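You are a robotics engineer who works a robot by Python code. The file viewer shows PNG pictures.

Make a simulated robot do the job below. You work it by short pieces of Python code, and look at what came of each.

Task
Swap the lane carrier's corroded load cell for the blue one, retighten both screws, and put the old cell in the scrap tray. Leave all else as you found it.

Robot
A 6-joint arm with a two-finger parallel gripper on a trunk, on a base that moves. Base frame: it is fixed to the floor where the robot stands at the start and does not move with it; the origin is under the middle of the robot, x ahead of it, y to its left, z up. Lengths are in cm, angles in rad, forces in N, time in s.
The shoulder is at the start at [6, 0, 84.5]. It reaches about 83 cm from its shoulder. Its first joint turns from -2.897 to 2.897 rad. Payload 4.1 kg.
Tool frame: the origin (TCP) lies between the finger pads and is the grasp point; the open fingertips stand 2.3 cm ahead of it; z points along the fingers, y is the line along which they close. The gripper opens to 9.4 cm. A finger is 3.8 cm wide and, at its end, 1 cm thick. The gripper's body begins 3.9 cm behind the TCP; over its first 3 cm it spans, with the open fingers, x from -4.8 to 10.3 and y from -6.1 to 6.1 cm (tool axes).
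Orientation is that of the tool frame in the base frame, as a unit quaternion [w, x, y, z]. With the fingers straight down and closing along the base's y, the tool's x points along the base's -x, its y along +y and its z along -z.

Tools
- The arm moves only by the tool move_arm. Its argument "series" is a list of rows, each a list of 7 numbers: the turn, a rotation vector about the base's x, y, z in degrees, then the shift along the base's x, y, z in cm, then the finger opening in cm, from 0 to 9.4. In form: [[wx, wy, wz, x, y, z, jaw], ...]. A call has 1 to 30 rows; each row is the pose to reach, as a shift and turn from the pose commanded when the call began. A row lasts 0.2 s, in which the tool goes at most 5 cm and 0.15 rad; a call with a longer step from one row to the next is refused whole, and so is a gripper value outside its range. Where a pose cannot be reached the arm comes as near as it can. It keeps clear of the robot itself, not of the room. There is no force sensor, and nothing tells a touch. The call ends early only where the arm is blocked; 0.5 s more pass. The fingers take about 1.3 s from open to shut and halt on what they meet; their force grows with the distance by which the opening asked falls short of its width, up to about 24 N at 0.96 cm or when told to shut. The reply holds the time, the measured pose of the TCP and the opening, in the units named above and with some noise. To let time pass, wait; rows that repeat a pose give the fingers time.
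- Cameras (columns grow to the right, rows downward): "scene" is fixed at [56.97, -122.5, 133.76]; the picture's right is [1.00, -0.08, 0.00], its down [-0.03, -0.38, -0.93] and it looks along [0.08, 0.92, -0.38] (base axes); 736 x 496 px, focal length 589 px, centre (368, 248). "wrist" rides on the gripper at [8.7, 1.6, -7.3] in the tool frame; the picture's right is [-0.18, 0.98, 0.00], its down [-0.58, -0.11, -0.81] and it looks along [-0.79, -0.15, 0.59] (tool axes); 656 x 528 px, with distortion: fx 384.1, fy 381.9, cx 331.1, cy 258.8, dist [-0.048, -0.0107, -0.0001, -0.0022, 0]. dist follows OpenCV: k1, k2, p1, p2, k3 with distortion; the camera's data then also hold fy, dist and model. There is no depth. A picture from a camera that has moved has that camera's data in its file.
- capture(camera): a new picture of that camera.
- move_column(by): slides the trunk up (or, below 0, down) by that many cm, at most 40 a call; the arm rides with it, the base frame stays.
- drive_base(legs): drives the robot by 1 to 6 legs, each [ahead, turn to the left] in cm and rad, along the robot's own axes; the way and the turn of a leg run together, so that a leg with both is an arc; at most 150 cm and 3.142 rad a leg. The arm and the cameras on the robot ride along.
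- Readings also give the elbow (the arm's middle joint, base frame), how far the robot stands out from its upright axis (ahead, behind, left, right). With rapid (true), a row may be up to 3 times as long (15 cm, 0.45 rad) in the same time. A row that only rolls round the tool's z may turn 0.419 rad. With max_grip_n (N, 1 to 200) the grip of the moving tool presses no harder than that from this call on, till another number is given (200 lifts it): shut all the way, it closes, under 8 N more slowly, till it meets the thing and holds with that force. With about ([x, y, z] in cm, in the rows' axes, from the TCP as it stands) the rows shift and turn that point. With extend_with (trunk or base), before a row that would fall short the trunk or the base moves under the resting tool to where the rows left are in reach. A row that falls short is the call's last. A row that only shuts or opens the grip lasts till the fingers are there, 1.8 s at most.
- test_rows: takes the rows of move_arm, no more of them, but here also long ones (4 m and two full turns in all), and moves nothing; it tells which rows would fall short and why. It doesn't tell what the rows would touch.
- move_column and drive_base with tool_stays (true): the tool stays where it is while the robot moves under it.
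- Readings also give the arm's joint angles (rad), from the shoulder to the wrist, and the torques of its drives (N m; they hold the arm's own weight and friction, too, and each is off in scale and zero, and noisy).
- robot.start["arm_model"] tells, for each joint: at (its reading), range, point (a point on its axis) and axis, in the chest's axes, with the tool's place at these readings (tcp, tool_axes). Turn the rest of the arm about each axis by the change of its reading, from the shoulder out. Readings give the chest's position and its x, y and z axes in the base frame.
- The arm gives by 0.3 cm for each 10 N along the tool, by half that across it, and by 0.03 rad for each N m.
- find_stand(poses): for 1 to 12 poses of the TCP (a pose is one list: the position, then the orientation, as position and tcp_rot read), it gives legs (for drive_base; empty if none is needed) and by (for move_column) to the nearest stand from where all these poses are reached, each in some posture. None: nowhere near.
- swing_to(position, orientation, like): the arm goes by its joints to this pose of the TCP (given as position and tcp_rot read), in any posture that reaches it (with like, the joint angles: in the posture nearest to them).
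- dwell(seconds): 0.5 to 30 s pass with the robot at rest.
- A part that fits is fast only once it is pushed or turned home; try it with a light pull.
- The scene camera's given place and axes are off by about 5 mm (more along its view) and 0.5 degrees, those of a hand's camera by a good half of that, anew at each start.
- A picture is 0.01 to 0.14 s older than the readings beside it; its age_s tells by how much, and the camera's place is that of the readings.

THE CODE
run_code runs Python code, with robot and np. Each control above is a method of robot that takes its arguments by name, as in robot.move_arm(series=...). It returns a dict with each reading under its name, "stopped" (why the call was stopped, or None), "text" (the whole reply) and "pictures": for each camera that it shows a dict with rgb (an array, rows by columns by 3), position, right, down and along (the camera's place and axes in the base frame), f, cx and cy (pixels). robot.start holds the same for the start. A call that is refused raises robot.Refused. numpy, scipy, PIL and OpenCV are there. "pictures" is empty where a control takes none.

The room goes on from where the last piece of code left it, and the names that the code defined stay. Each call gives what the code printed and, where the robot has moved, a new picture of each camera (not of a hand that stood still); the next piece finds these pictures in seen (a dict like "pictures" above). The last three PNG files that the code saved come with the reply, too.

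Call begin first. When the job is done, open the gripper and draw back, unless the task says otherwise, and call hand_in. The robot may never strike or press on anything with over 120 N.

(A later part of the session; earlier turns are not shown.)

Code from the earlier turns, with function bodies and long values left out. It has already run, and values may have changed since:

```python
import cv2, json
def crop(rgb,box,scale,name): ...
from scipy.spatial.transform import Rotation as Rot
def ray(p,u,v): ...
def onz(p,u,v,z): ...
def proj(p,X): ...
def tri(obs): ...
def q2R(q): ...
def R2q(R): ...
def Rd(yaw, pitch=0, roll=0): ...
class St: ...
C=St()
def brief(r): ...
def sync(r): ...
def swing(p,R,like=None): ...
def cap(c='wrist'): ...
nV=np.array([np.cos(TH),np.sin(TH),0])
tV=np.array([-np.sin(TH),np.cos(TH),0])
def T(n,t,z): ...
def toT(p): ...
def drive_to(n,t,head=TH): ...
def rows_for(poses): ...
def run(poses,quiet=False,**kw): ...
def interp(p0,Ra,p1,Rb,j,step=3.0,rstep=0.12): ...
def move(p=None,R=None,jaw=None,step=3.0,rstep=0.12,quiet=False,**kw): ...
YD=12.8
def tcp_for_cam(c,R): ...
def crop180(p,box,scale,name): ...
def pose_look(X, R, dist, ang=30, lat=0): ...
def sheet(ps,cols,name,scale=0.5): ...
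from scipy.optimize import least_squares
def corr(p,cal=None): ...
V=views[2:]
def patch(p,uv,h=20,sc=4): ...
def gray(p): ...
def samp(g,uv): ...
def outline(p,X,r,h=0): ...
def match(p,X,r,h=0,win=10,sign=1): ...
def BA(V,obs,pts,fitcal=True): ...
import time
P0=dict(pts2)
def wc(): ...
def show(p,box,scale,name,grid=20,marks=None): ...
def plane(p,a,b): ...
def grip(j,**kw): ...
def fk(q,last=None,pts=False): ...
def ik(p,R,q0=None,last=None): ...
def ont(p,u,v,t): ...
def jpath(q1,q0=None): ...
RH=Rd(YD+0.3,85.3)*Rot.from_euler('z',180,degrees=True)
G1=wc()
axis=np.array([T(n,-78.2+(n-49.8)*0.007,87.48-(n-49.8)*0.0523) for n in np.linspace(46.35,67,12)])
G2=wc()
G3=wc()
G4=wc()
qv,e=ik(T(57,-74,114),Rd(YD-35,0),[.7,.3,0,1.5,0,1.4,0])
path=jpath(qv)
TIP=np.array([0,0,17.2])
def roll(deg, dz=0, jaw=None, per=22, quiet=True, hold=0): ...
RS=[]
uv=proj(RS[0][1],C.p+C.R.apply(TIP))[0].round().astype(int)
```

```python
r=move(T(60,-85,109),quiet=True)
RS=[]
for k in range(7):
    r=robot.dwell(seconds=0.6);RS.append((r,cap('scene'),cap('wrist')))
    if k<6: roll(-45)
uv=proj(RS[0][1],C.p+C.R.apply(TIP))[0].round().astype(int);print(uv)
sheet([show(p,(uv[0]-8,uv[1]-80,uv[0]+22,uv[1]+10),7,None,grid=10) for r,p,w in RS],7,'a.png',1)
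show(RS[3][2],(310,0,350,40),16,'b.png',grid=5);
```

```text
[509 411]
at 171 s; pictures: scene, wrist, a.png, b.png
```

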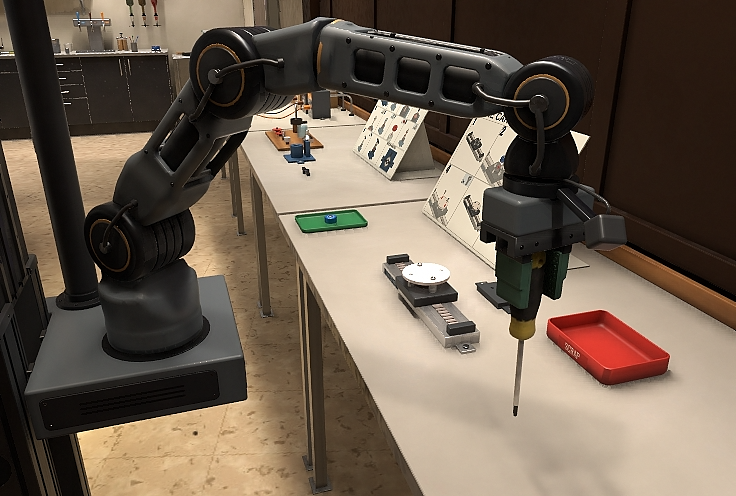

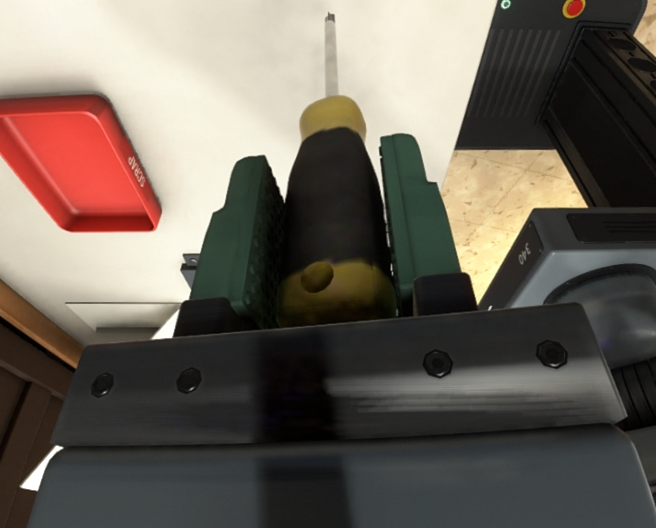

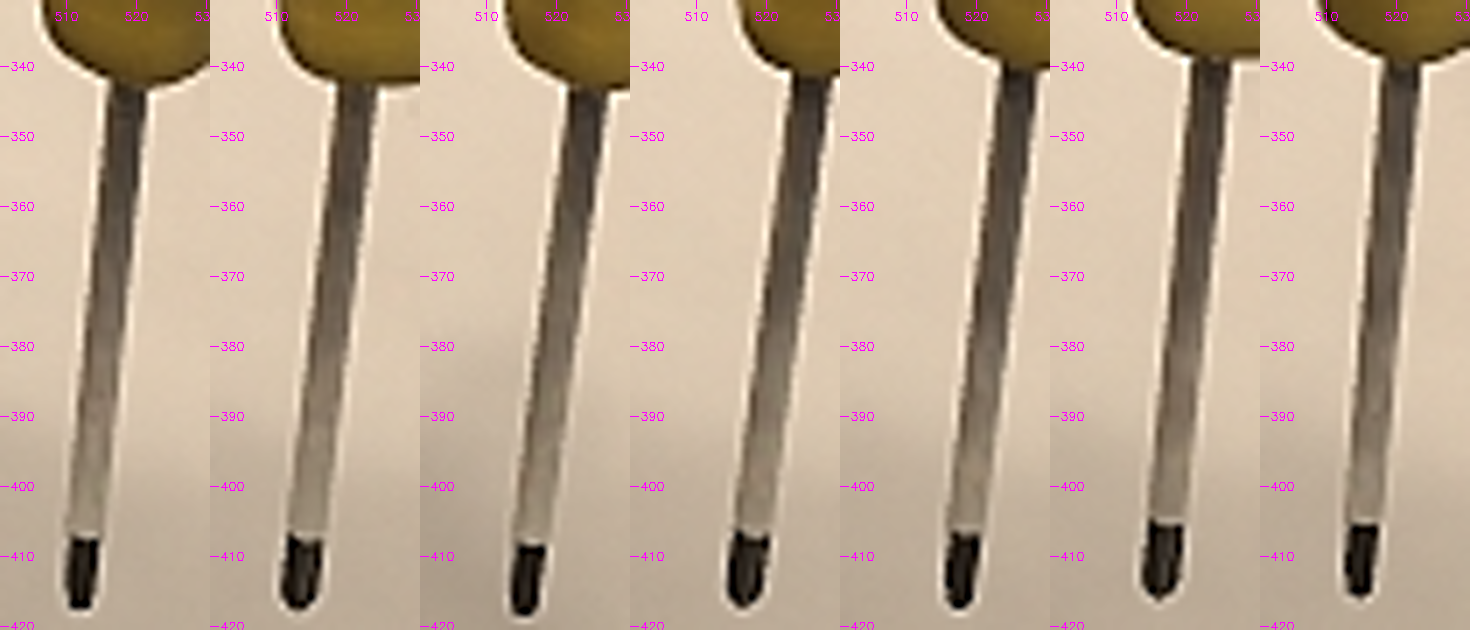

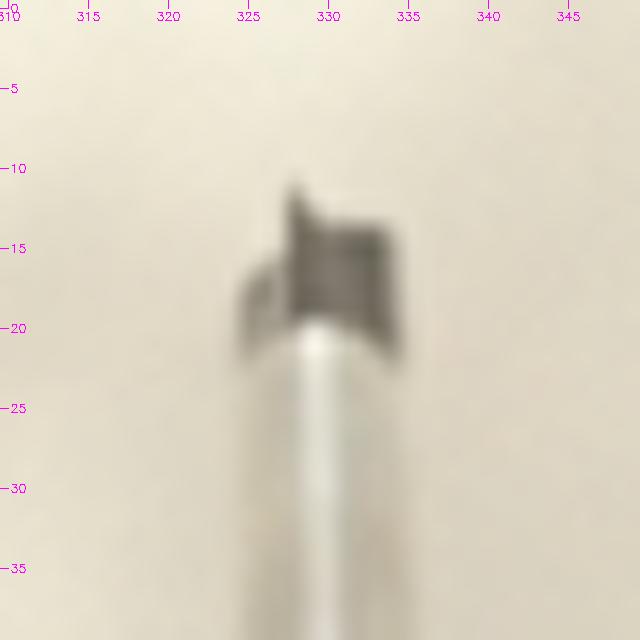

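```python
def tool_from_w(w):
    M=np.stack([w['right'],w['down'],w['along']],1)
    Rw=Rot.from_matrix(M);R=Rw*RCT.inv();return np.array(w['position'])-R.apply(PCT),R
# nominal mount from the start data + later readings
ms=[];ps=[]
for r,p,w in RS:
    R=q2R(r['tcp_rot']);M=Rot.from_matrix(np.stack([w['right'],w['down'],w['along']],1))
    ms.append((R.inv()*M).as_quat());ps.append(R.inv().apply(np.array(w['position'])-r['position']))
RCT=Rot.from_quat(ms).mean();PCT=np.mean(ps,0);print(PCT,np.std(ps,0),RCT.as_matrix().T,[(Rot.from_quat(m)*RCT.inv()).magnitude().round(4) for m in ms])
def tipmeas(p,u0,v0):
    g=gray(p)
    sub=g[v0-14:v0+10,u0-8:u0+14];w=np.clip(90-sub,0,None);V_,U_=np.mgrid[v0-14:v0+10,u0-8:u0+14]
    c=np.array([(w*U_).sum(),(w*V_).sum()])/w.sum()
    sub=g[348:358,u0:u0+26];w=np.clip(170-sub,0,None);V_,U_=np.mgrid[348:358,u0:u0+26]
    c2=np.array([(w*U_).sum(),(w*V_).sum()])/w.sum()
    return c,c2
ME=[tipmeas(p,509,411) for r,p,w in RS]
def res(x):
    o=[]
    for (r,p,w),(c,c2) in zip(RS,ME):
        P,R=tool_from_w(w)
        a=proj(p,P+R.apply([x[0],x[1],16.5]))[0]+x[4:6];b=proj(p,P+R.apply([x[2],x[3],8.0]))[0]+x[4:6]+[x[6],0]
        o+=list(a-c);o.append(a[0]+(b[0]-a[0])*(c2[1]-a[1])/(b[1]-a[1])-c2[0])
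    return np.array(o)
f=least_squares(res,np.zeros(7));print(f.x,f.fun.round(2))
# wrist ray through the tip, in the tool frame
w=corr(RS[3][2]);P,R=tool_from_w(RS[3][2])
def toolray(wraw,u,v):
    P,R=tool_from_w(wraw);o,d=ray(corr(wraw),u,v);return R.inv().apply(o-P),R.inv().apply(d)
for uv in[(329.3,13.3),(331,95)]:
    o,d=toolray(RS[3][2],*uv);print([ (o+d*(z-o[2])/d[2]).round(3) for z in((16.9,17.2) if uv[1]<50 else (8,))])
```

```text
Traceback (most recent call last):
  File "code30", line 10, in <module>
    RCT=Rot.from_quat(ms).mean();PCT=np.mean(ps,0);print(PCT,np.std(ps,0),RCT.as_matrix().T,[(Rot.from_quat(m)*RCT.inv()).magnitude().round(4) for m in ms])
                                                                                             ^^^^^^^^^^^^^^^^^^^^^^^^^^^^^^^^^^^^^^^^^^^^^^
AttributeError: 'float' object has no attribute 'round'
at 171 s; pictures: none, as the robot has not moved
```

```python
print(PCT,np.std(ps,0),RCT.as_matrix().T,[round((Rot.from_quat(m)*RCT.inv()).magnitude(),4) for m in ms])
def tipmeas(p,u0,v0):
    g=gray(p)
    sub=g[v0-14:v0+10,u0-8:u0+14];w=np.clip(90-sub,0,None);V_,U_=np.mgrid[v0-14:v0+10,u0-8:u0+14]
    c=np.array([(w*U_).sum(),(w*V_).sum()])/w.sum()
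    sub=g[348:358,u0:u0+26];w=np.clip(170-sub,0,None);V_,U_=np.mgrid[348:358,u0:u0+26]
    c2=np.array([(w*U_).sum(),(w*V_).sum()])/w.sum()
    return c,c2
ME=[tipmeas(p,509,411) for r,p,w in RS]
def res(x):
    o=[]
    for (r,p,w),(c,c2) in zip(RS,ME):
        P,R=tool_from_w(w)
        a=proj(p,P+R.apply([x[0],x[1],16.5]))[0]+x[4:6];b=proj(p,P+R.apply([x[2],x[3],8.0]))[0]+x[4:6]+[x[6],0]
        o+=list(a-c);o.append(a[0]+(b[0]-a[0])*(c2[1]-a[1])/(b[1]-a[1])-c2[0])
    return np.array(o)
f=least_squares(res,np.zeros(7));print(f.x,f.fun.round(2))
def toolray(wraw,u,v):
    P,R=tool_from_w(wraw);o,d=ray(corr(wraw),u,v);return R.inv().apply(o-P),R.inv().apply(d)
for uv in[(329.3,13.3),(331,95)]:
    o,d=toolray(RS[3][2],*uv);print([ (o+d*(z-o[2])/d[2]).round(3) for z in((16.9,17.2) if uv[1]<50 else (8,))])
```

```text
[ 8.687  1.556 -7.322] [0.071 0.043 0.106] [[-0.184  0.983  0.   ]
 [-0.582 -0.108 -0.806]
 [-0.792 -0.148  0.592]] [0.0029, 0.0015, 0.0037, 0.0021, 0.0017, 0.0015, 0.0043]
[-0.292 -0.142 -0.402 -0.096  5.076  4.491 -0.133] [-0.61 -0.4  -0.28  0.06 -0.51 -0.19  0.06  0.11  0.13  1.09  0.02  0.61 -0.56 -0.45 -0.62 -0.33  1.11 -0.37  0.29  0.12  0.72]
[array([-0.066, -0.204, 16.9  ]), array([-0.176, -0.225, 17.2  ])]
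[array([ 0.002, -0.121,  8.   ])]
at 171 s; pictures: none, as the robot has not moved
```

```python
t0=time.time()
A=[];B=[];Tq=[];J=[]
for i in range(8):
    r=robot.dwell(seconds=0.5);w=cap('wrist');A.append(np.r_[r['position'],(q2R(r['tcp_rot'])*C.R.inv()).as_rotvec()*1000]);P,R=tool_from_w(w);B.append(np.r_[P,(R*C.R.inv()).as_rotvec()*1000]);Tq.append(r['joint torques']);J.append(r['joint angles'])
print(C.p);print(np.array(A));print(np.array(B));print(np.array(Tq));print(np.array(J));print(time.time()-t0)
for r,p,w in RS:
    P,R=tool_from_w(w);print(r['position'],P,q2R(r['tcp_rot']).apply([0,0,17]),R.apply([0,0,17]))
```

```text
[ 77.341 -69.595 109.   ]
[[ 77.26  -69.71  108.85    0.559  -2.773   0.74 ]
 [ 77.26  -69.71  108.85    0.559  -2.773   0.74 ]
 [ 77.26  -69.71  108.85    0.559  -2.773   0.74 ]
 [ 77.26  -69.71  108.85    0.559  -2.773   0.74 ]
 [ 77.26  -69.71  108.85    0.559  -2.773   0.74 ]
 [ 77.26  -69.71  108.85    0.559  -2.773   0.74 ]
 [ 77.26  -69.71  108.85    0.559  -2.773   0.74 ]
 [ 77.26  -69.71  108.85    0.559  -2.773   0.74 ]]
[[ 77.377 -69.778 108.93   -3.005  -1.07   -1.304]
 [ 77.378 -69.778 108.93   -3.005  -1.1    -1.393]
 [ 77.377 -69.778 108.93   -3.005  -1.1    -1.344]
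 [ 77.378 -69.778 108.93   -3.005  -1.1    -1.393]
 [ 77.378 -69.778 108.93   -2.976  -1.134  -1.364]
 [ 77.378 -69.778 108.93   -3.005  -1.14   -1.364]
 [ 77.378 -69.778 108.93   -3.005  -1.14   -1.315]
 [ 77.378 -69.778 108.93   -3.005  -1.14   -1.315]]
[[ -0.06 -18.02  -0.12  -7.73  -0.01  -0.02   0.01]
 [ -0.09 -17.95  -0.29  -7.73  -0.01  -0.03   0.04]
 [  0.08 -18.12  -0.06  -7.65   0.01   0.01   0.  ]
 [ -0.17 -18.1   -0.23  -7.67  -0.03  -0.03   0.02]
 [ -0.01 -17.94  -0.21  -7.69   0.02  -0.02   0.02]
 [  0.05 -17.85  -0.04  -7.75  -0.02   0.02   0.03]
 [ -0.14 -17.99  -0.17  -7.56   0.01  -0.02   0.03]
 [ -0.29 -18.11  -0.11  -7.68   0.    -0.02   0.03]]
[[ 0.791  0.628  0.     1.077  0.     1.435 -2.525]
 [ 0.791  0.628  0.     1.077  0.     1.435 -2.525]
 [ 0.791  0.628  0.     1.077  0.     1.435 -2.525]
 [ 0.791  0.628  0.     1.077  0.     1.435 -2.525]
 [ 0.791  0.628  0.     1.077  0.     1.435 -2.525]
 [ 0.791  0.628  0.     1.077  0.     1.435 -2.525]
 [ 0.791  0.628  0.     1.077  0.     1.435 -2.525]
 [ 0.791  0.628  0.     1.077  0.     1.435 -2.525]]
17.909026861190796
[77.38, -69.72, 108.78] [ 77.28  -69.761 108.909] [  0.027   0.04  -17.   ] [ -0.01    0.036 -17.   ]
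[77.3, -69.63, 108.88] [ 77.362 -69.589 108.981] [  0.028   0.019 -17.   ] [  0.003   0.014 -17.   ]
[77.33, -69.66, 108.87] [ 77.39  -69.626 108.853] [ -0.009   0.047 -17.   ] [ -0.013   0.026 -17.   ]
[77.28, -69.62, 109.03] [ 77.388 -69.675 109.003] [  0.013   0.067 -17.   ] [  0.019   0.05  -17.   ]
[77.29, -69.62, 109.01] [ 77.257 -69.626 108.94 ] [  0.02  -0.1  -17.  ] [  0.002  -0.088 -17.   ]
[77.23, -69.63, 109.02] [ 77.249 -69.656 108.814] [  0.038  -0.056 -17.   ] [  0.039  -0.08  -17.   ]
[77.26, -69.71, 108.84] [ 77.377 -69.778 108.931] [  0.047   0.01  -17.   ] [  0.02  -0.05 -17.  ]
at 175 s; pictures: scene, wrist
```

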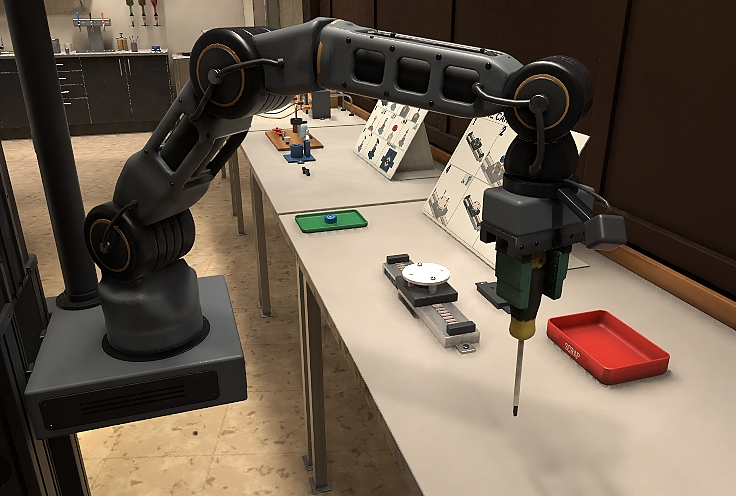

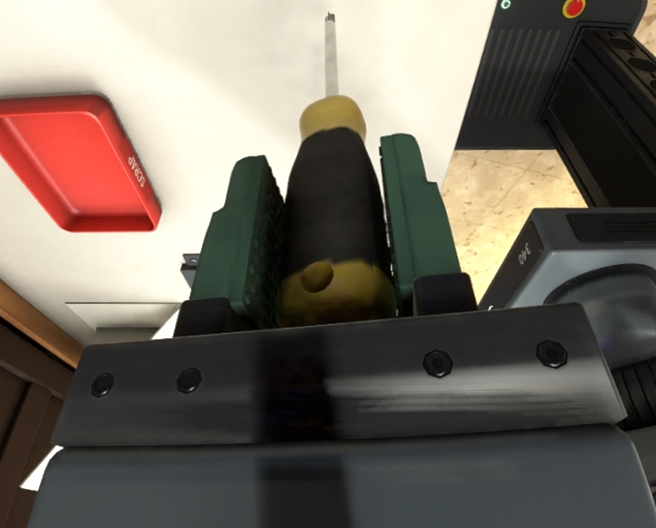

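```python
def ortho(p,X,half,ppc,raw=False):
    # top view round X: picture up = +n, picture left = +t
    N=int(2*half*ppc);a=(np.arange(N)-(N-1)/2)/ppc
    G=np.array(X)[None,None]-a[:,None,None]*nV-a[None,:,None]*tV
    uv=proj(p,G.reshape(-1,3)).reshape(N,N,2).astype(np.float32)
    return cv2.remap(np.asarray(p['rgb']),uv[...,0],uv[...,1],cv2.INTER_CUBIC)
def crossfit(p,X,plot=None):
    # centre and turn (deg ccw from +n, mod 90) of the cross, by 4-fold symmetry
    g=gray(p);best=None;an=np.radians(np.arange(0,360,5));rr=np.array([0.15,0.19,0.23])
    ring=rr[:,None,None]*(np.cos(an)[None,:,None]*nV+np.sin(an)[None,:,None]*tV)
    for dn in np.arange(-0.2,0.201,0.02):
        for dt in np.arange(-0.2,0.201,0.02):
            v=samp(g,proj(p,(X+dn*nV+dt*tV+ring).reshape(-1,3))).reshape(3,-1).mean(0)
            c=(v*np.exp(4j*an)).mean();c1=abs((v*np.exp(1j*an)).mean())
            sc=abs(c)-0.3*c1
            if best is None or sc>best[0]:best=(sc,dn,dt,np.degrees(np.angle(c))/4)
    return np.array(best)
ims=[]
for k,ii in(('sA',(4,5,6,12)),('sB',(9,10,11,12))):
    X=P0[k].copy();X[2]=92.3
    for i in ii:
        v=corr(V[i]);ims.append(ortho(v,X,0.6,250));print(k,i,crossfit(v,X))
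sheet(ims,4,'a.png',1)
```

```text
sA 4 [19.098 -0.04   0.02   3.785]
sA 5 [36.986  0.02  -0.06   4.53 ]
sA 6 [28.045 -0.02   0.06   4.834]
sA 12 [17.575  0.04   0.06   4.882]
sB 9 [37.458 -0.02  -0.08   5.577]
sB 10 [34.255 -0.     0.06   4.705]
sB 11 [36.277  0.14   0.02   5.417]
sB 12 [30.069  0.02   0.04   4.825]
at 175 s; pictures: a.png
```

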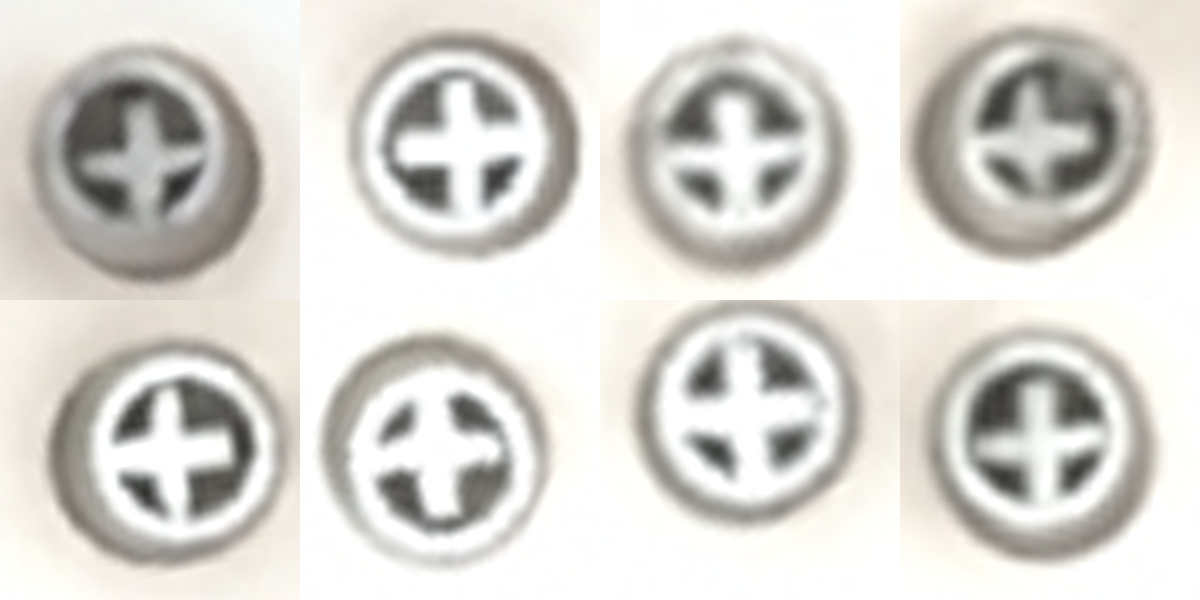

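```python
TIP=np.array([-0.29,-0.15,17.1])
D=St();D.phi=0
def dpose(X,phi):
    R=Rd(YD+phi);return np.array(X)-R.apply(TIP),R
def dmove(X=None,phi=None,step=2.5,dstep=8.3,quiet=True,hold=0):
    X0=C.p+C.R.apply(TIP);X=X0 if X is None else np.array(X,float);phi=D.phi if phi is None else phi
    n=max(1,int(np.ceil(max(np.linalg.norm(X-X0)/step,abs(phi-D.phi)/dstep))))
    P=[(*dpose(X0+(X-X0)*k/n,D.phi+(phi-D.phi)*k/n),C.jaw) for k in range(1,n+1)]
    r=run(P+[P[-1]]*hold,quiet=quiet);D.phi=phi;return r
def tipread(r): return toT(np.array(r['position'])+q2R(r['tcp_rot']).apply(TIP))
def st(tag='',w=0.5):
    r=robot.dwell(seconds=w);C.last=r
    c=toT(C.p+C.R.apply(TIP));e=(q2R(r['tcp_rot'])*C.R.inv()).as_rotvec(degrees=True)
    print(tag,'phi %.1f'%D.phi,'cmd',c.round(2),'err',(tipread(r)-c).round(2),'dyaw %.1f'%e[2],'J7',r['joint angles'][6],'T',np.array(r['joint torques'])[[0,1,3,4,5,6]],'op',r['opening'])
    return r
x=C.R.apply([-1,0,0]);D.phi=np.degrees(np.arctan2(x[1],x[0]))-YD;print(D.phi)
SA=T(65.354,-49.465,92.35);SB=T(65.38,-43.483,92.35)
dmove(T(60,-85,98));dmove(SA+[0,0,5],88.8);dmove(SA+[0,0,0.6],step=1);st()
def look(name='a.png',extra=None):
    w=wc();sc=cap('scene')
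    a=show(w,(270,0,390,100),6,None,grid=10,marks=proj(w,[SA,SB,P0['pinN'],P0['pinF']]))
    b=show(sc,(405,245,455,295),12,None,grid=10)
    sheet([a,b],2,name,1);return w,sc
w,sc=look()
```

```text
100.0
 phi 88.8 cmd [ 65.35 -49.46  92.95] err [-0.05 -0.1  -0.11] dyaw 0.3 J7 -1.63 T [ -0.07 -13.22  -7.66   0.     0.     0.05] op 3.3
at 182 s; pictures: scene, wrist, a.png
```

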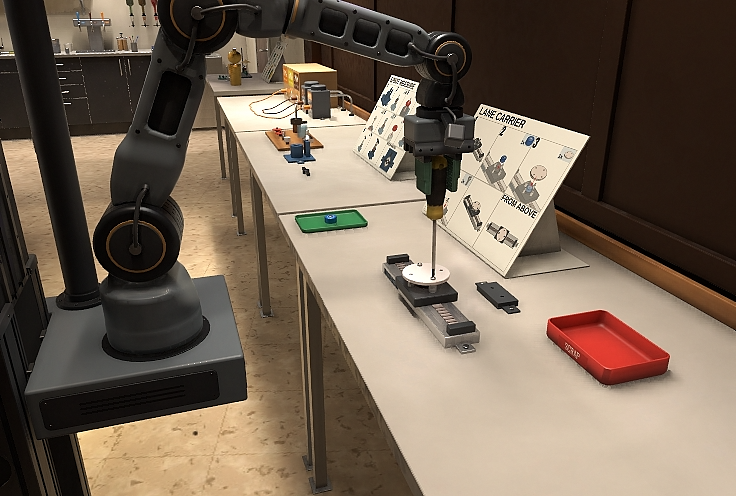

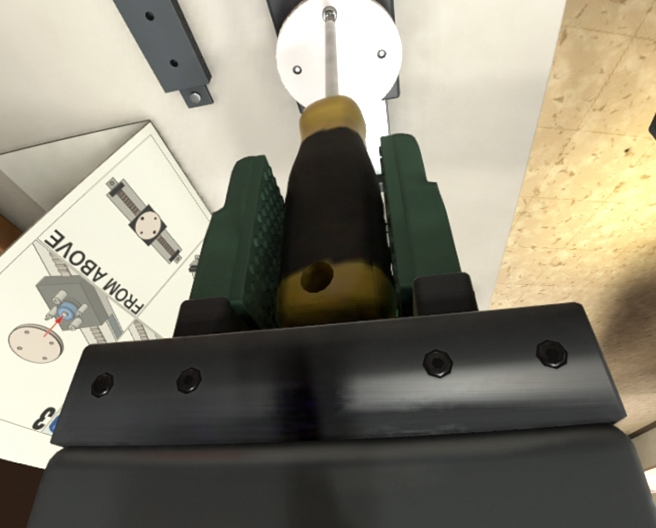

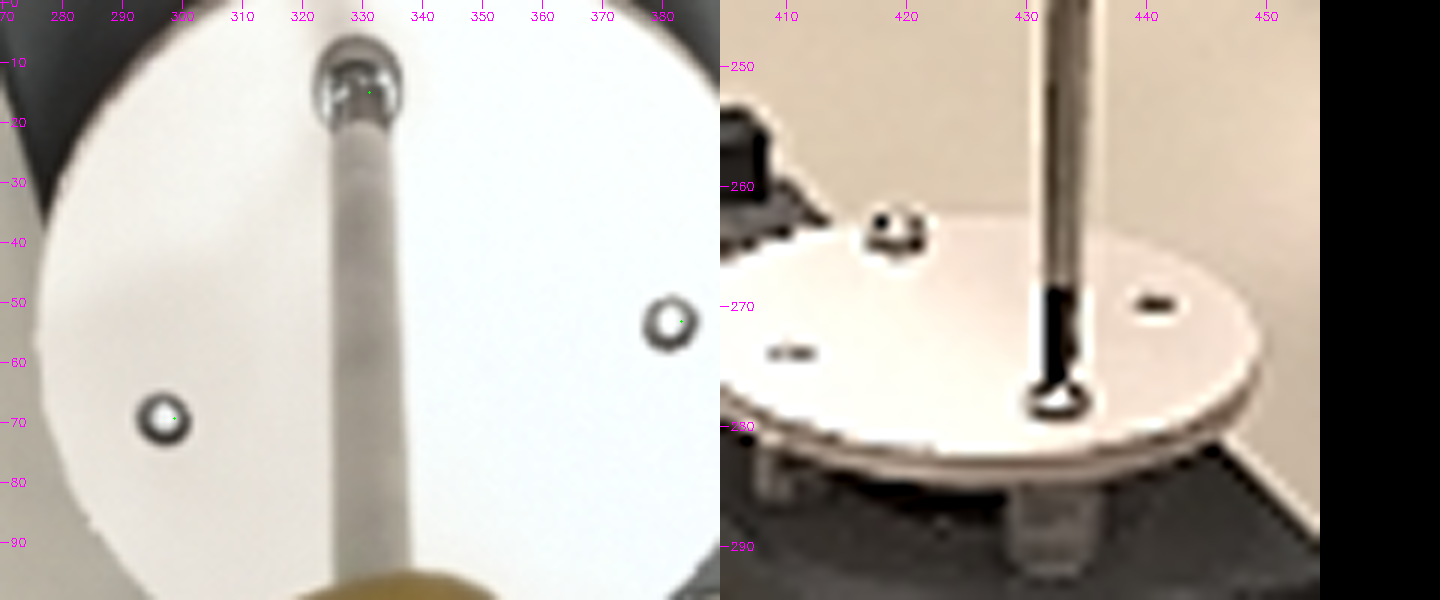

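```python
XA=T(65.354,-49.39,0)
for z in(92.9,92.75,92.6,92.45,92.3,92.15):
    dmove(XA+[0,0,z]);r=st()
    if r['joint torques'][1]>-10.5:break
w,sc=look()
```

```text
phi 88.8 cmd [ 65.35 -49.39  92.9 ] err [-0.06 -0.18 -0.05] dyaw 0.3 J7 -1.63 T [ -0.05 -13.08  -7.37  -0.03  -0.02   0.02] op 3.3
 phi 88.8 cmd [ 65.35 -49.39  92.75] err [-0.02 -0.15 -0.09] dyaw 0.3 J7 -1.63 T [ -0.17 -13.08  -7.67  -0.01   0.     0.02] op 3.3
 phi 88.8 cmd [ 65.35 -49.39  92.6 ] err [-0.05  0.09 -0.07] dyaw 0.2 J7 -1.635 T [  0.49 -12.37  -6.78  -0.41   0.23   0.07] op 3.3
 phi 88.8 cmd [ 65.35 -49.39  92.45] err [ 0.05  0.15 -0.09] dyaw 0.2 J7 -1.632 T [  0.36 -12.95  -7.34  -0.32   0.21  -0.03] op 3.3
 phi 88.8 cmd [ 65.35 -49.39  92.3 ] err [0.05 0.15 0.06] dyaw 0.2 J7 -1.635 T [  0.49 -11.61  -6.16  -0.42   0.15   0.04] op 3.3
 phi 88.8 cmd [ 65.35 -49.39  92.15] err [0.05 0.14 0.21] dyaw 0.2 J7 -1.632 T [  0.24 -10.72  -5.6   -0.32   0.12   0.01] op 3.3
at 187 s; pictures: scene, wrist, a.png
```

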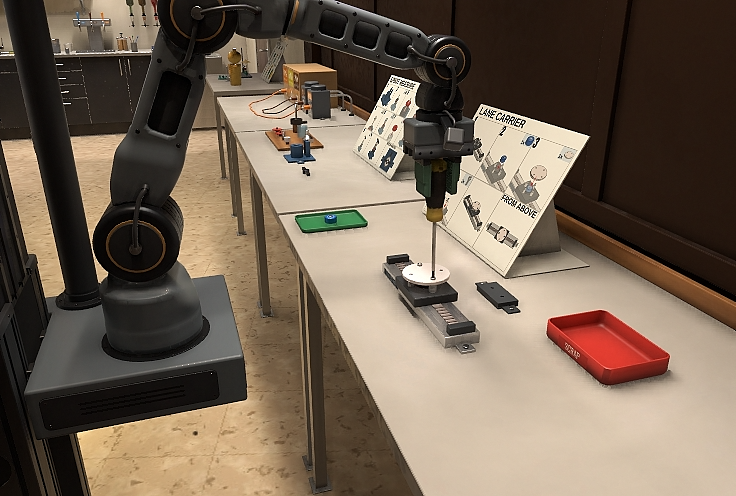

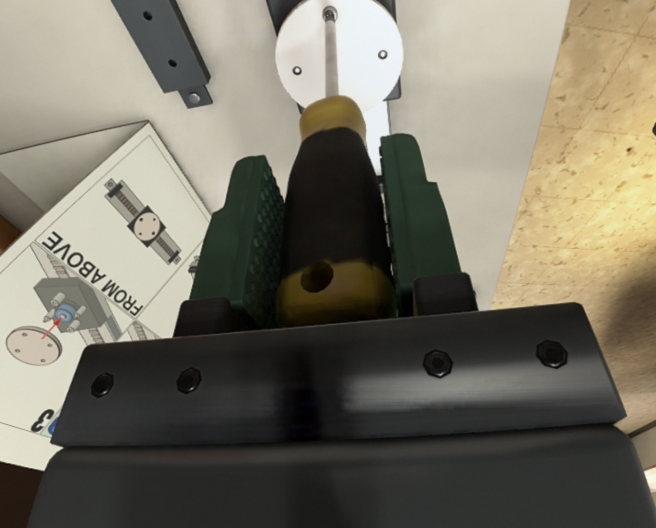

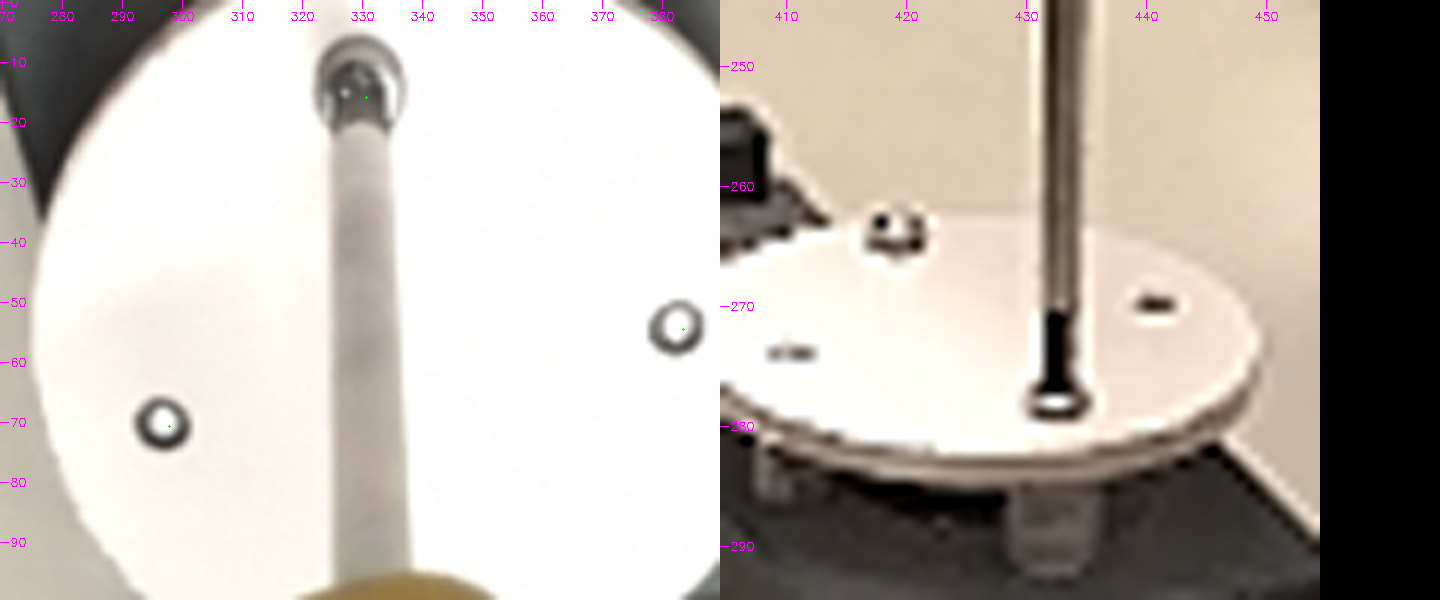

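```python
TIP=np.array([-0.15,-0.15,17.1])
XA=T(65.38,-49.41,0)
dmove(XA+[0,0,92.05]);st()
for ph in(94,100,106,112,120,130,145):
    dmove(XA+[0,0,92.05],ph,dstep=4);r=st()
w,sc=look()
```

```text
phi 88.8 cmd [ 65.38 -49.41  92.05] err [0.04 0.02 0.31] dyaw 0.3 J7 -1.63 T [ 0.11 -9.78 -5.02 -0.23  0.1   0.01] op 3.3
 phi 94.0 cmd [ 65.38 -49.41  92.05] err [ 0.01 -0.09  0.25] dyaw -0.2 J7 -1.709 T [-0.09 -9.6  -4.98 -0.03  0.28 -0.03] op 3.3
 phi 100.0 cmd [ 65.38 -49.41  92.05] err [ 0.12 -0.01  0.35] dyaw 0.0 J7 -1.826 T [-0.01 -9.7  -4.96 -0.07  0.19  0.01] op 3.3
 phi 106.0 cmd [ 65.38 -49.41  92.05] err [ 0.11 -0.06  0.31] dyaw 0.0 J7 -1.929 T [-0.04 -9.87 -5.32 -0.07 -0.05  0.03] op 3.3
 phi 112.0 cmd [ 65.38 -49.41  92.05] err [ 0.11 -0.03  0.32] dyaw -0.2 J7 -2.032 T [ 0.02 -9.89 -4.93 -0.13  0.06  0.03] op 3.3
 phi 120.0 cmd [ 65.38 -49.41  92.05] err [0.14 0.05 0.35] dyaw -0.1 J7 -2.171 T [ 0.15 -9.11 -4.28 -0.27  0.32  0.01] op 3.3
 phi 130.0 cmd [ 65.38 -49.41  92.05] err [0.19 0.05 0.35] dyaw 0.1 J7 -2.351 T [ 0.31 -9.86 -4.87 -0.32  0.33  0.02] op 3.3
 phi 145.0 cmd [ 65.38 -49.41  92.05] err [0.16 0.05 0.35] dyaw 0.1 J7 -2.611 T [  0.62 -10.23  -5.32  -0.45   0.06   0.02] op 3.3
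at 198 s; pictures: scene, wrist, a.png
```

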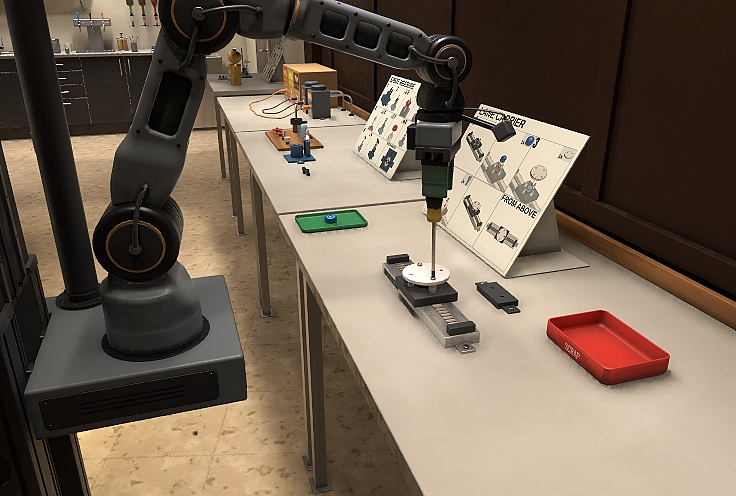

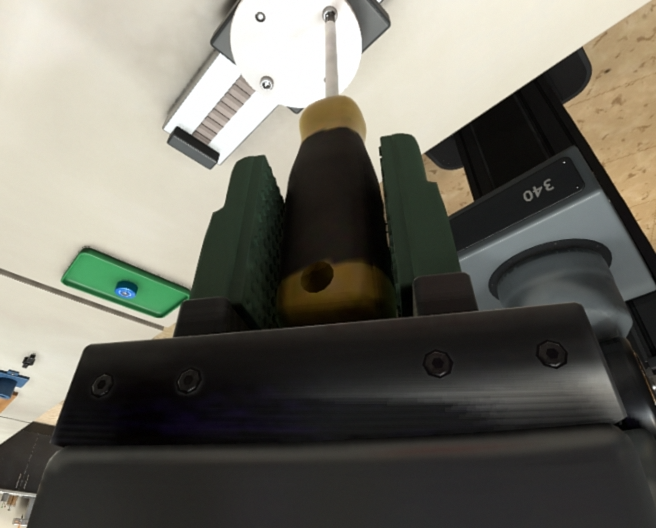

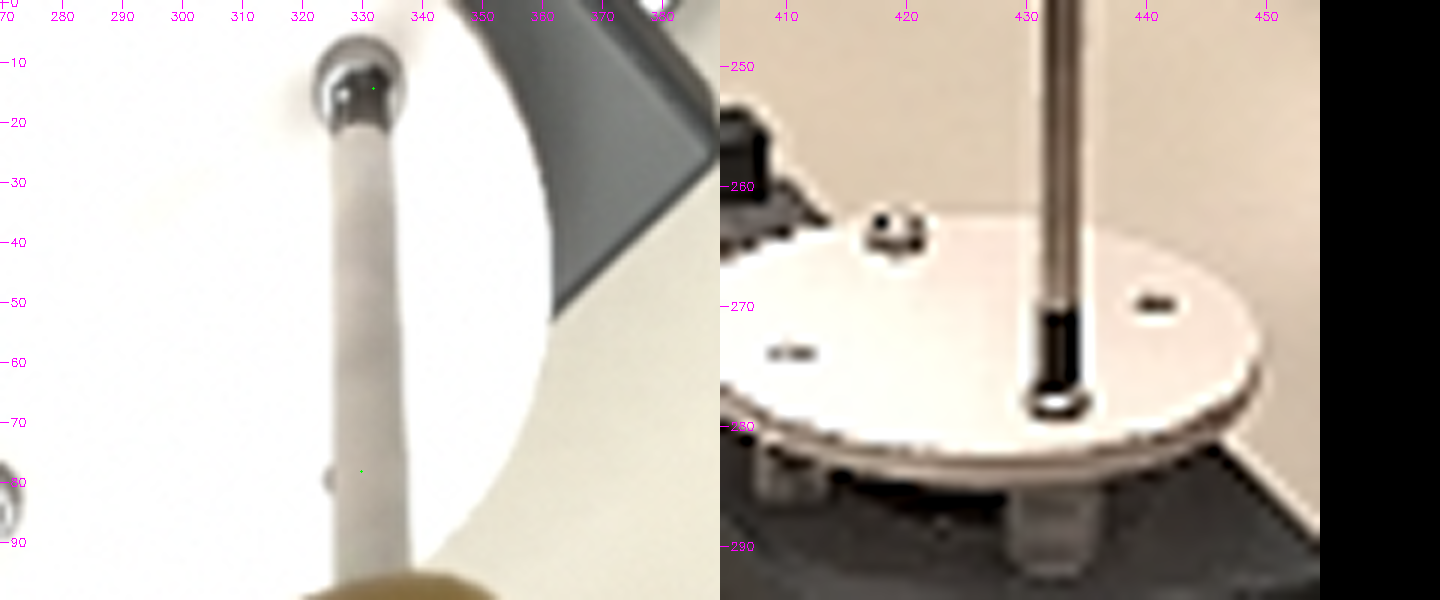

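```python
dmove(XA+[0,0,93.2],step=0.6);dmove(XA+[0,0,95],step=1)
dmove(XA+[0,0,95],90)
def inspect(X,yw=90,pt=-12,d=24.5,a=32,lat=0.2):
    R=Rd(YD+yw,pt);p=pose_look(X,R,d,a,lat);tp=toT(p+R.apply(TIP));print('tip',tp)
    assert tp[2]>88
    back=(C.p.copy(),C.R)
    mid=p+[0,0,max(0,95-tp[2])]
    move(mid,R,quiet=True);move(p,R,quiet=True);robot.dwell(seconds=0.5);w=wc()
    move(mid,R,quiet=True);move(*back,quiet=True);return w
w=inspect(SA)
print(crossfit(w,SA),crossfit(w,SB))
sheet([ortho(w,SA,0.8,250),ortho(w,SB,0.8,250),w['rgb'][:400]],3,'a.png',1)
```

```text
tip [ 69.542 -54.219  89.551]
[ 12.138   0.12   -0.04  -29.788] [  0.305  -0.18   -0.18  -22.18 ]
at 205 s; pictures: scene, wrist, a.png
```

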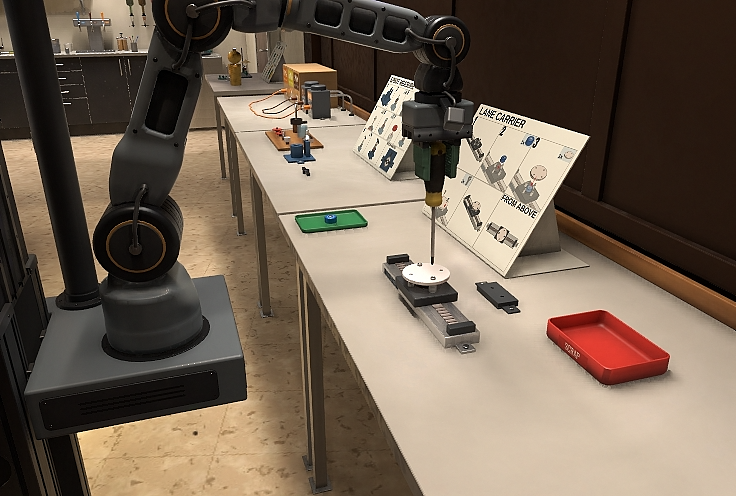

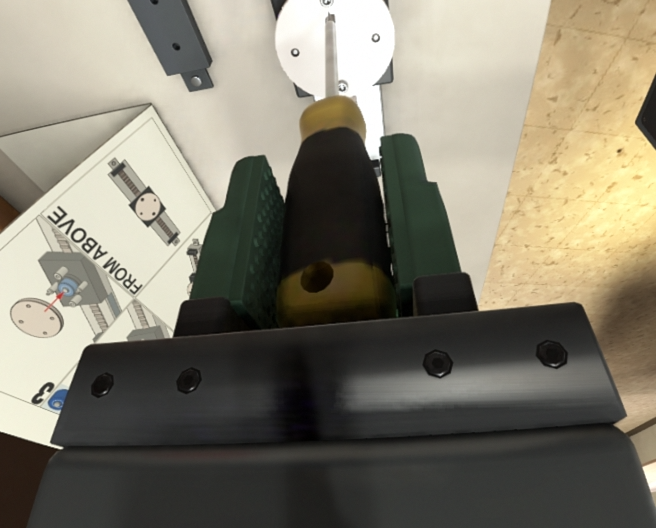

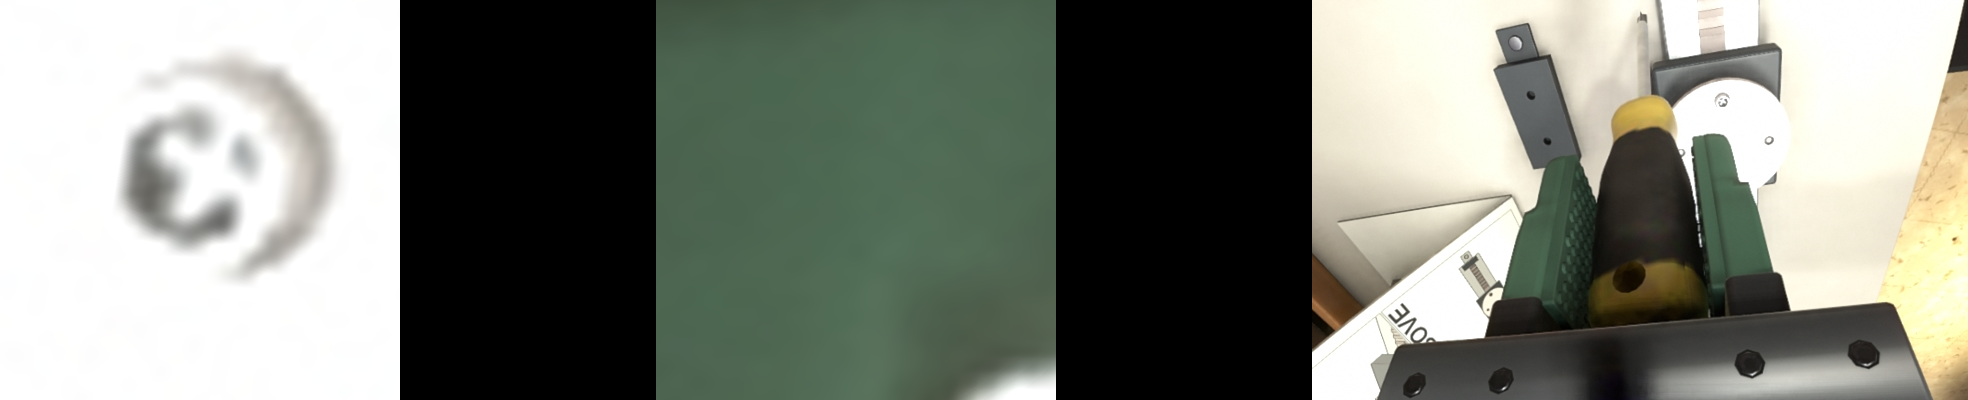

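```python
LOG=[]
def stroke(XY,z,ph0,ph1,pitch=0.07,press=0.22,nread=1,clear=0.8):
    # z: expected seated tip height; returns the seated height read at the end
    up=lambda h:np.r_[XY[:2],h]
    dmove(up(z+clear),ph0);dmove(up(z+0.35),step=0.3);dmove(up(z-press),step=0.15)
    r=st(' in ');LOG.append((D.phi,tipread(r)));z0=z
    for k in range(1,nread+1):
        ph=ph0+(ph1-ph0)*k/nread
        dmove(up(z0-press+pitch*(ph-ph0)/360),ph,step=9);r=st(' .. ');LOG.append((D.phi,tipread(r)))
    zr=tipread(r)[2]
    dmove(up(zr+clear),step=0.3,hold=1)
    return zr
XA=T(65.45,-49.39,0)
t0=time.time()
z=stroke(XA,92.39,-125,145,nread=3);print(z)
z=stroke(XA,z,-125,145,nread=3);print(z,time.time()-t0)
w,sc=look()
```

```text
in  phi -125.0 cmd [ 65.45 -49.39  92.17] err [-0.19  0.18  0.26] dyaw 0.2 J7 2.103 T [  0.14 -10.93  -6.07  -0.1   -0.1    0.05] op 3.3
 ..  phi -35.0 cmd [ 65.45 -49.39  92.19] err [-0.21 -0.08  0.25] dyaw 0.1 J7 0.541 T [ -0.02 -10.77  -5.94   0.    -0.12   0.01] op 3.3
 ..  phi 55.0 cmd [ 65.45 -49.39  92.21] err [-0.03 -0.11  0.16] dyaw 0.0 J7 -1.031 T [ -0.02 -10.48  -5.66  -0.06   0.     0.01] op 3.3
 ..  phi 145.0 cmd [ 65.45 -49.39  92.22] err [ 0.   -0.01  0.26] dyaw -0.3 J7 -2.606 T [ 0.06 -9.9  -5.02 -0.01  0.11  0.03] op 3.3
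92.4809662096513
 in  phi -125.0 cmd [ 65.45 -49.39  92.26] err [-0.23  0.1   0.13] dyaw 0.2 J7 2.105 T [  0.43 -11.07  -6.07  -0.21  -0.29   0.02] op 3.3
 ..  phi -35.0 cmd [ 65.45 -49.39  92.28] err [-0.27 -0.12  0.28] dyaw -0.2 J7 0.545 T [  0.3  -11.09  -6.13  -0.33  -0.25   0.04] op 3.3
 ..  phi 55.0 cmd [ 65.45 -49.39  92.3 ] err [-0.06 -0.05  0.11] dyaw 0.2 J7 -1.031 T [ -0.17 -10.44  -5.7    0.04   0.03   0.02] op 3.3
 ..  phi 145.0 cmd [ 65.45 -49.39  92.31] err [-0.1   0.12  0.25] dyaw 0.1 J7 -2.608 T [ -0.03 -10.69  -5.88  -0.04  -0.03   0.01] op 3.3
92.56096192817962 33.97703838348389
at 243 s; pictures: scene, wrist, a.png
```

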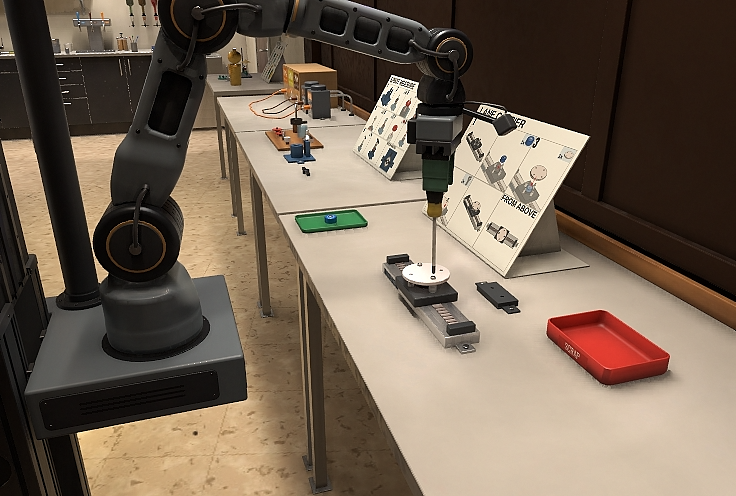

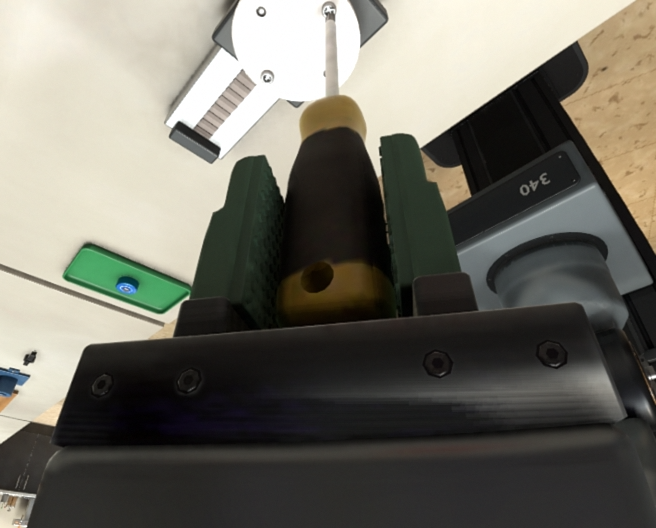

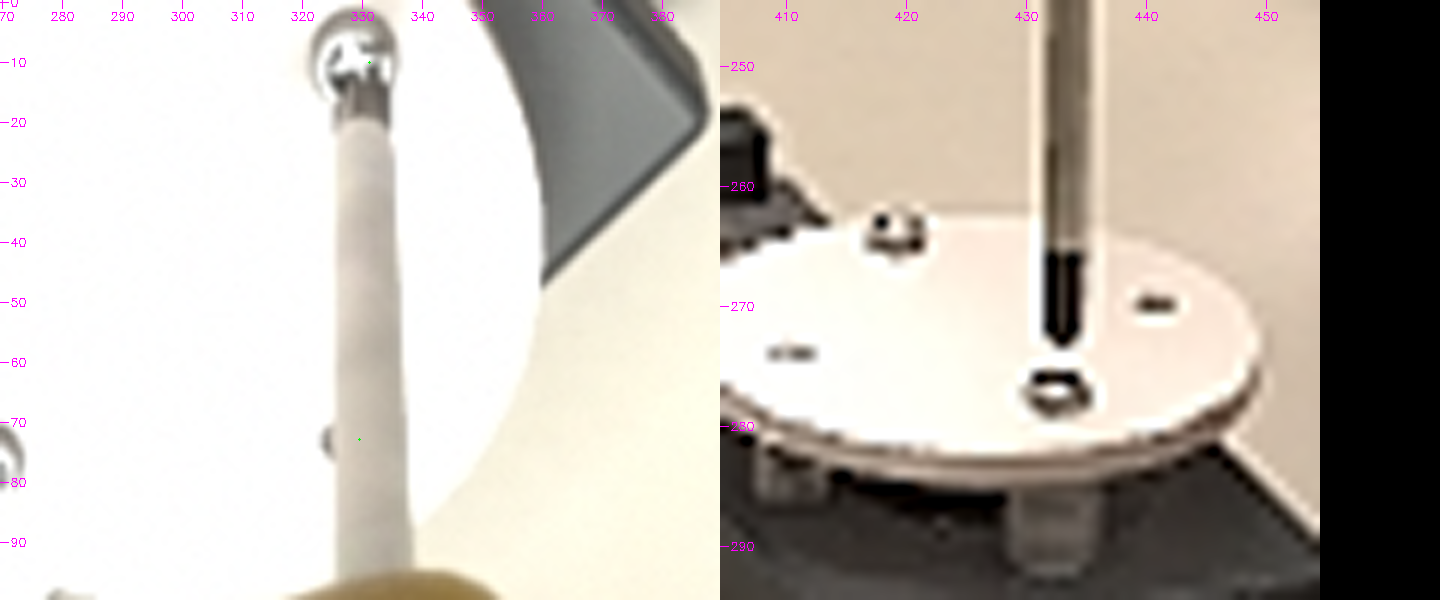

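```python
TIP=np.array([-0.19,-0.03,17.1])
XA=T(65.32,-49.39,0);nA=55+540
z=92.52
for i in range(4):
    zr=stroke(XA,z,-125,145);nA+=270;z=0.5*(z+0.053)+0.5*zr;print(nA/360,z)
w,sc=look()
```

```text
in  phi -125.0 cmd [ 65.32 -49.39  92.3 ] err [ 0.01 -0.11  0.17] dyaw -0.1 J7 2.112 T [ -0.35 -10.76  -5.54   0.16   0.27   0.02] op 3.3
 ..  phi 145.0 cmd [ 65.32 -49.39  92.35] err [ 0.02 -0.01  0.25] dyaw 0.2 J7 -2.609 T [ -0.11 -10.71  -5.53   0.03   0.25   0.06] op 3.3
2.4027777777777777 92.58628972032653
 in  phi -125.0 cmd [ 65.32 -49.39  92.37] err [-0.03 -0.03  0.17] dyaw 0.2 J7 2.11 T [ -0.22 -11.26  -5.76   0.12   0.38   0.  ] op 3.3
 ..  phi 145.0 cmd [ 65.32 -49.39  92.42] err [-0.08  0.03  0.28] dyaw -0.1 J7 -2.606 T [  0.02 -10.67  -5.94  -0.02   0.01   0.03] op 3.3
3.1527777777777777 92.6695526249294
 in  phi -125.0 cmd [ 65.32 -49.39  92.45] err [ 0.01 -0.13  0.17] dyaw 0.0 J7 2.107 T [ -0.02 -11.03  -5.59  -0.04   0.21   0.  ] op 3.3
 ..  phi 145.0 cmd [ 65.32 -49.39  92.5 ] err [0.05 0.04 0.29] dyaw 0.2 J7 -2.613 T [ -0.19 -10.83  -5.27   0.03   0.3    0.01] op 3.3
3.9027777777777777 92.75664885623371
 in  phi -125.0 cmd [ 65.32 -49.39  92.54] err [0.   0.05 0.17] dyaw 0.0 J7 2.108 T [ -0.22 -10.7   -5.75   0.16   0.12   0.04] op 3.3
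 ..  phi 145.0 cmd [ 65.32 -49.39  92.59] err [-0.02  0.05  0.21] dyaw 0.3 J7 -2.613 T [ -0.05 -11.33  -6.07   0.     0.2    0.  ] op 3.3
4.652777777777778 92.80474334265926
at 318 s; pictures: scene, wrist, a.png
```

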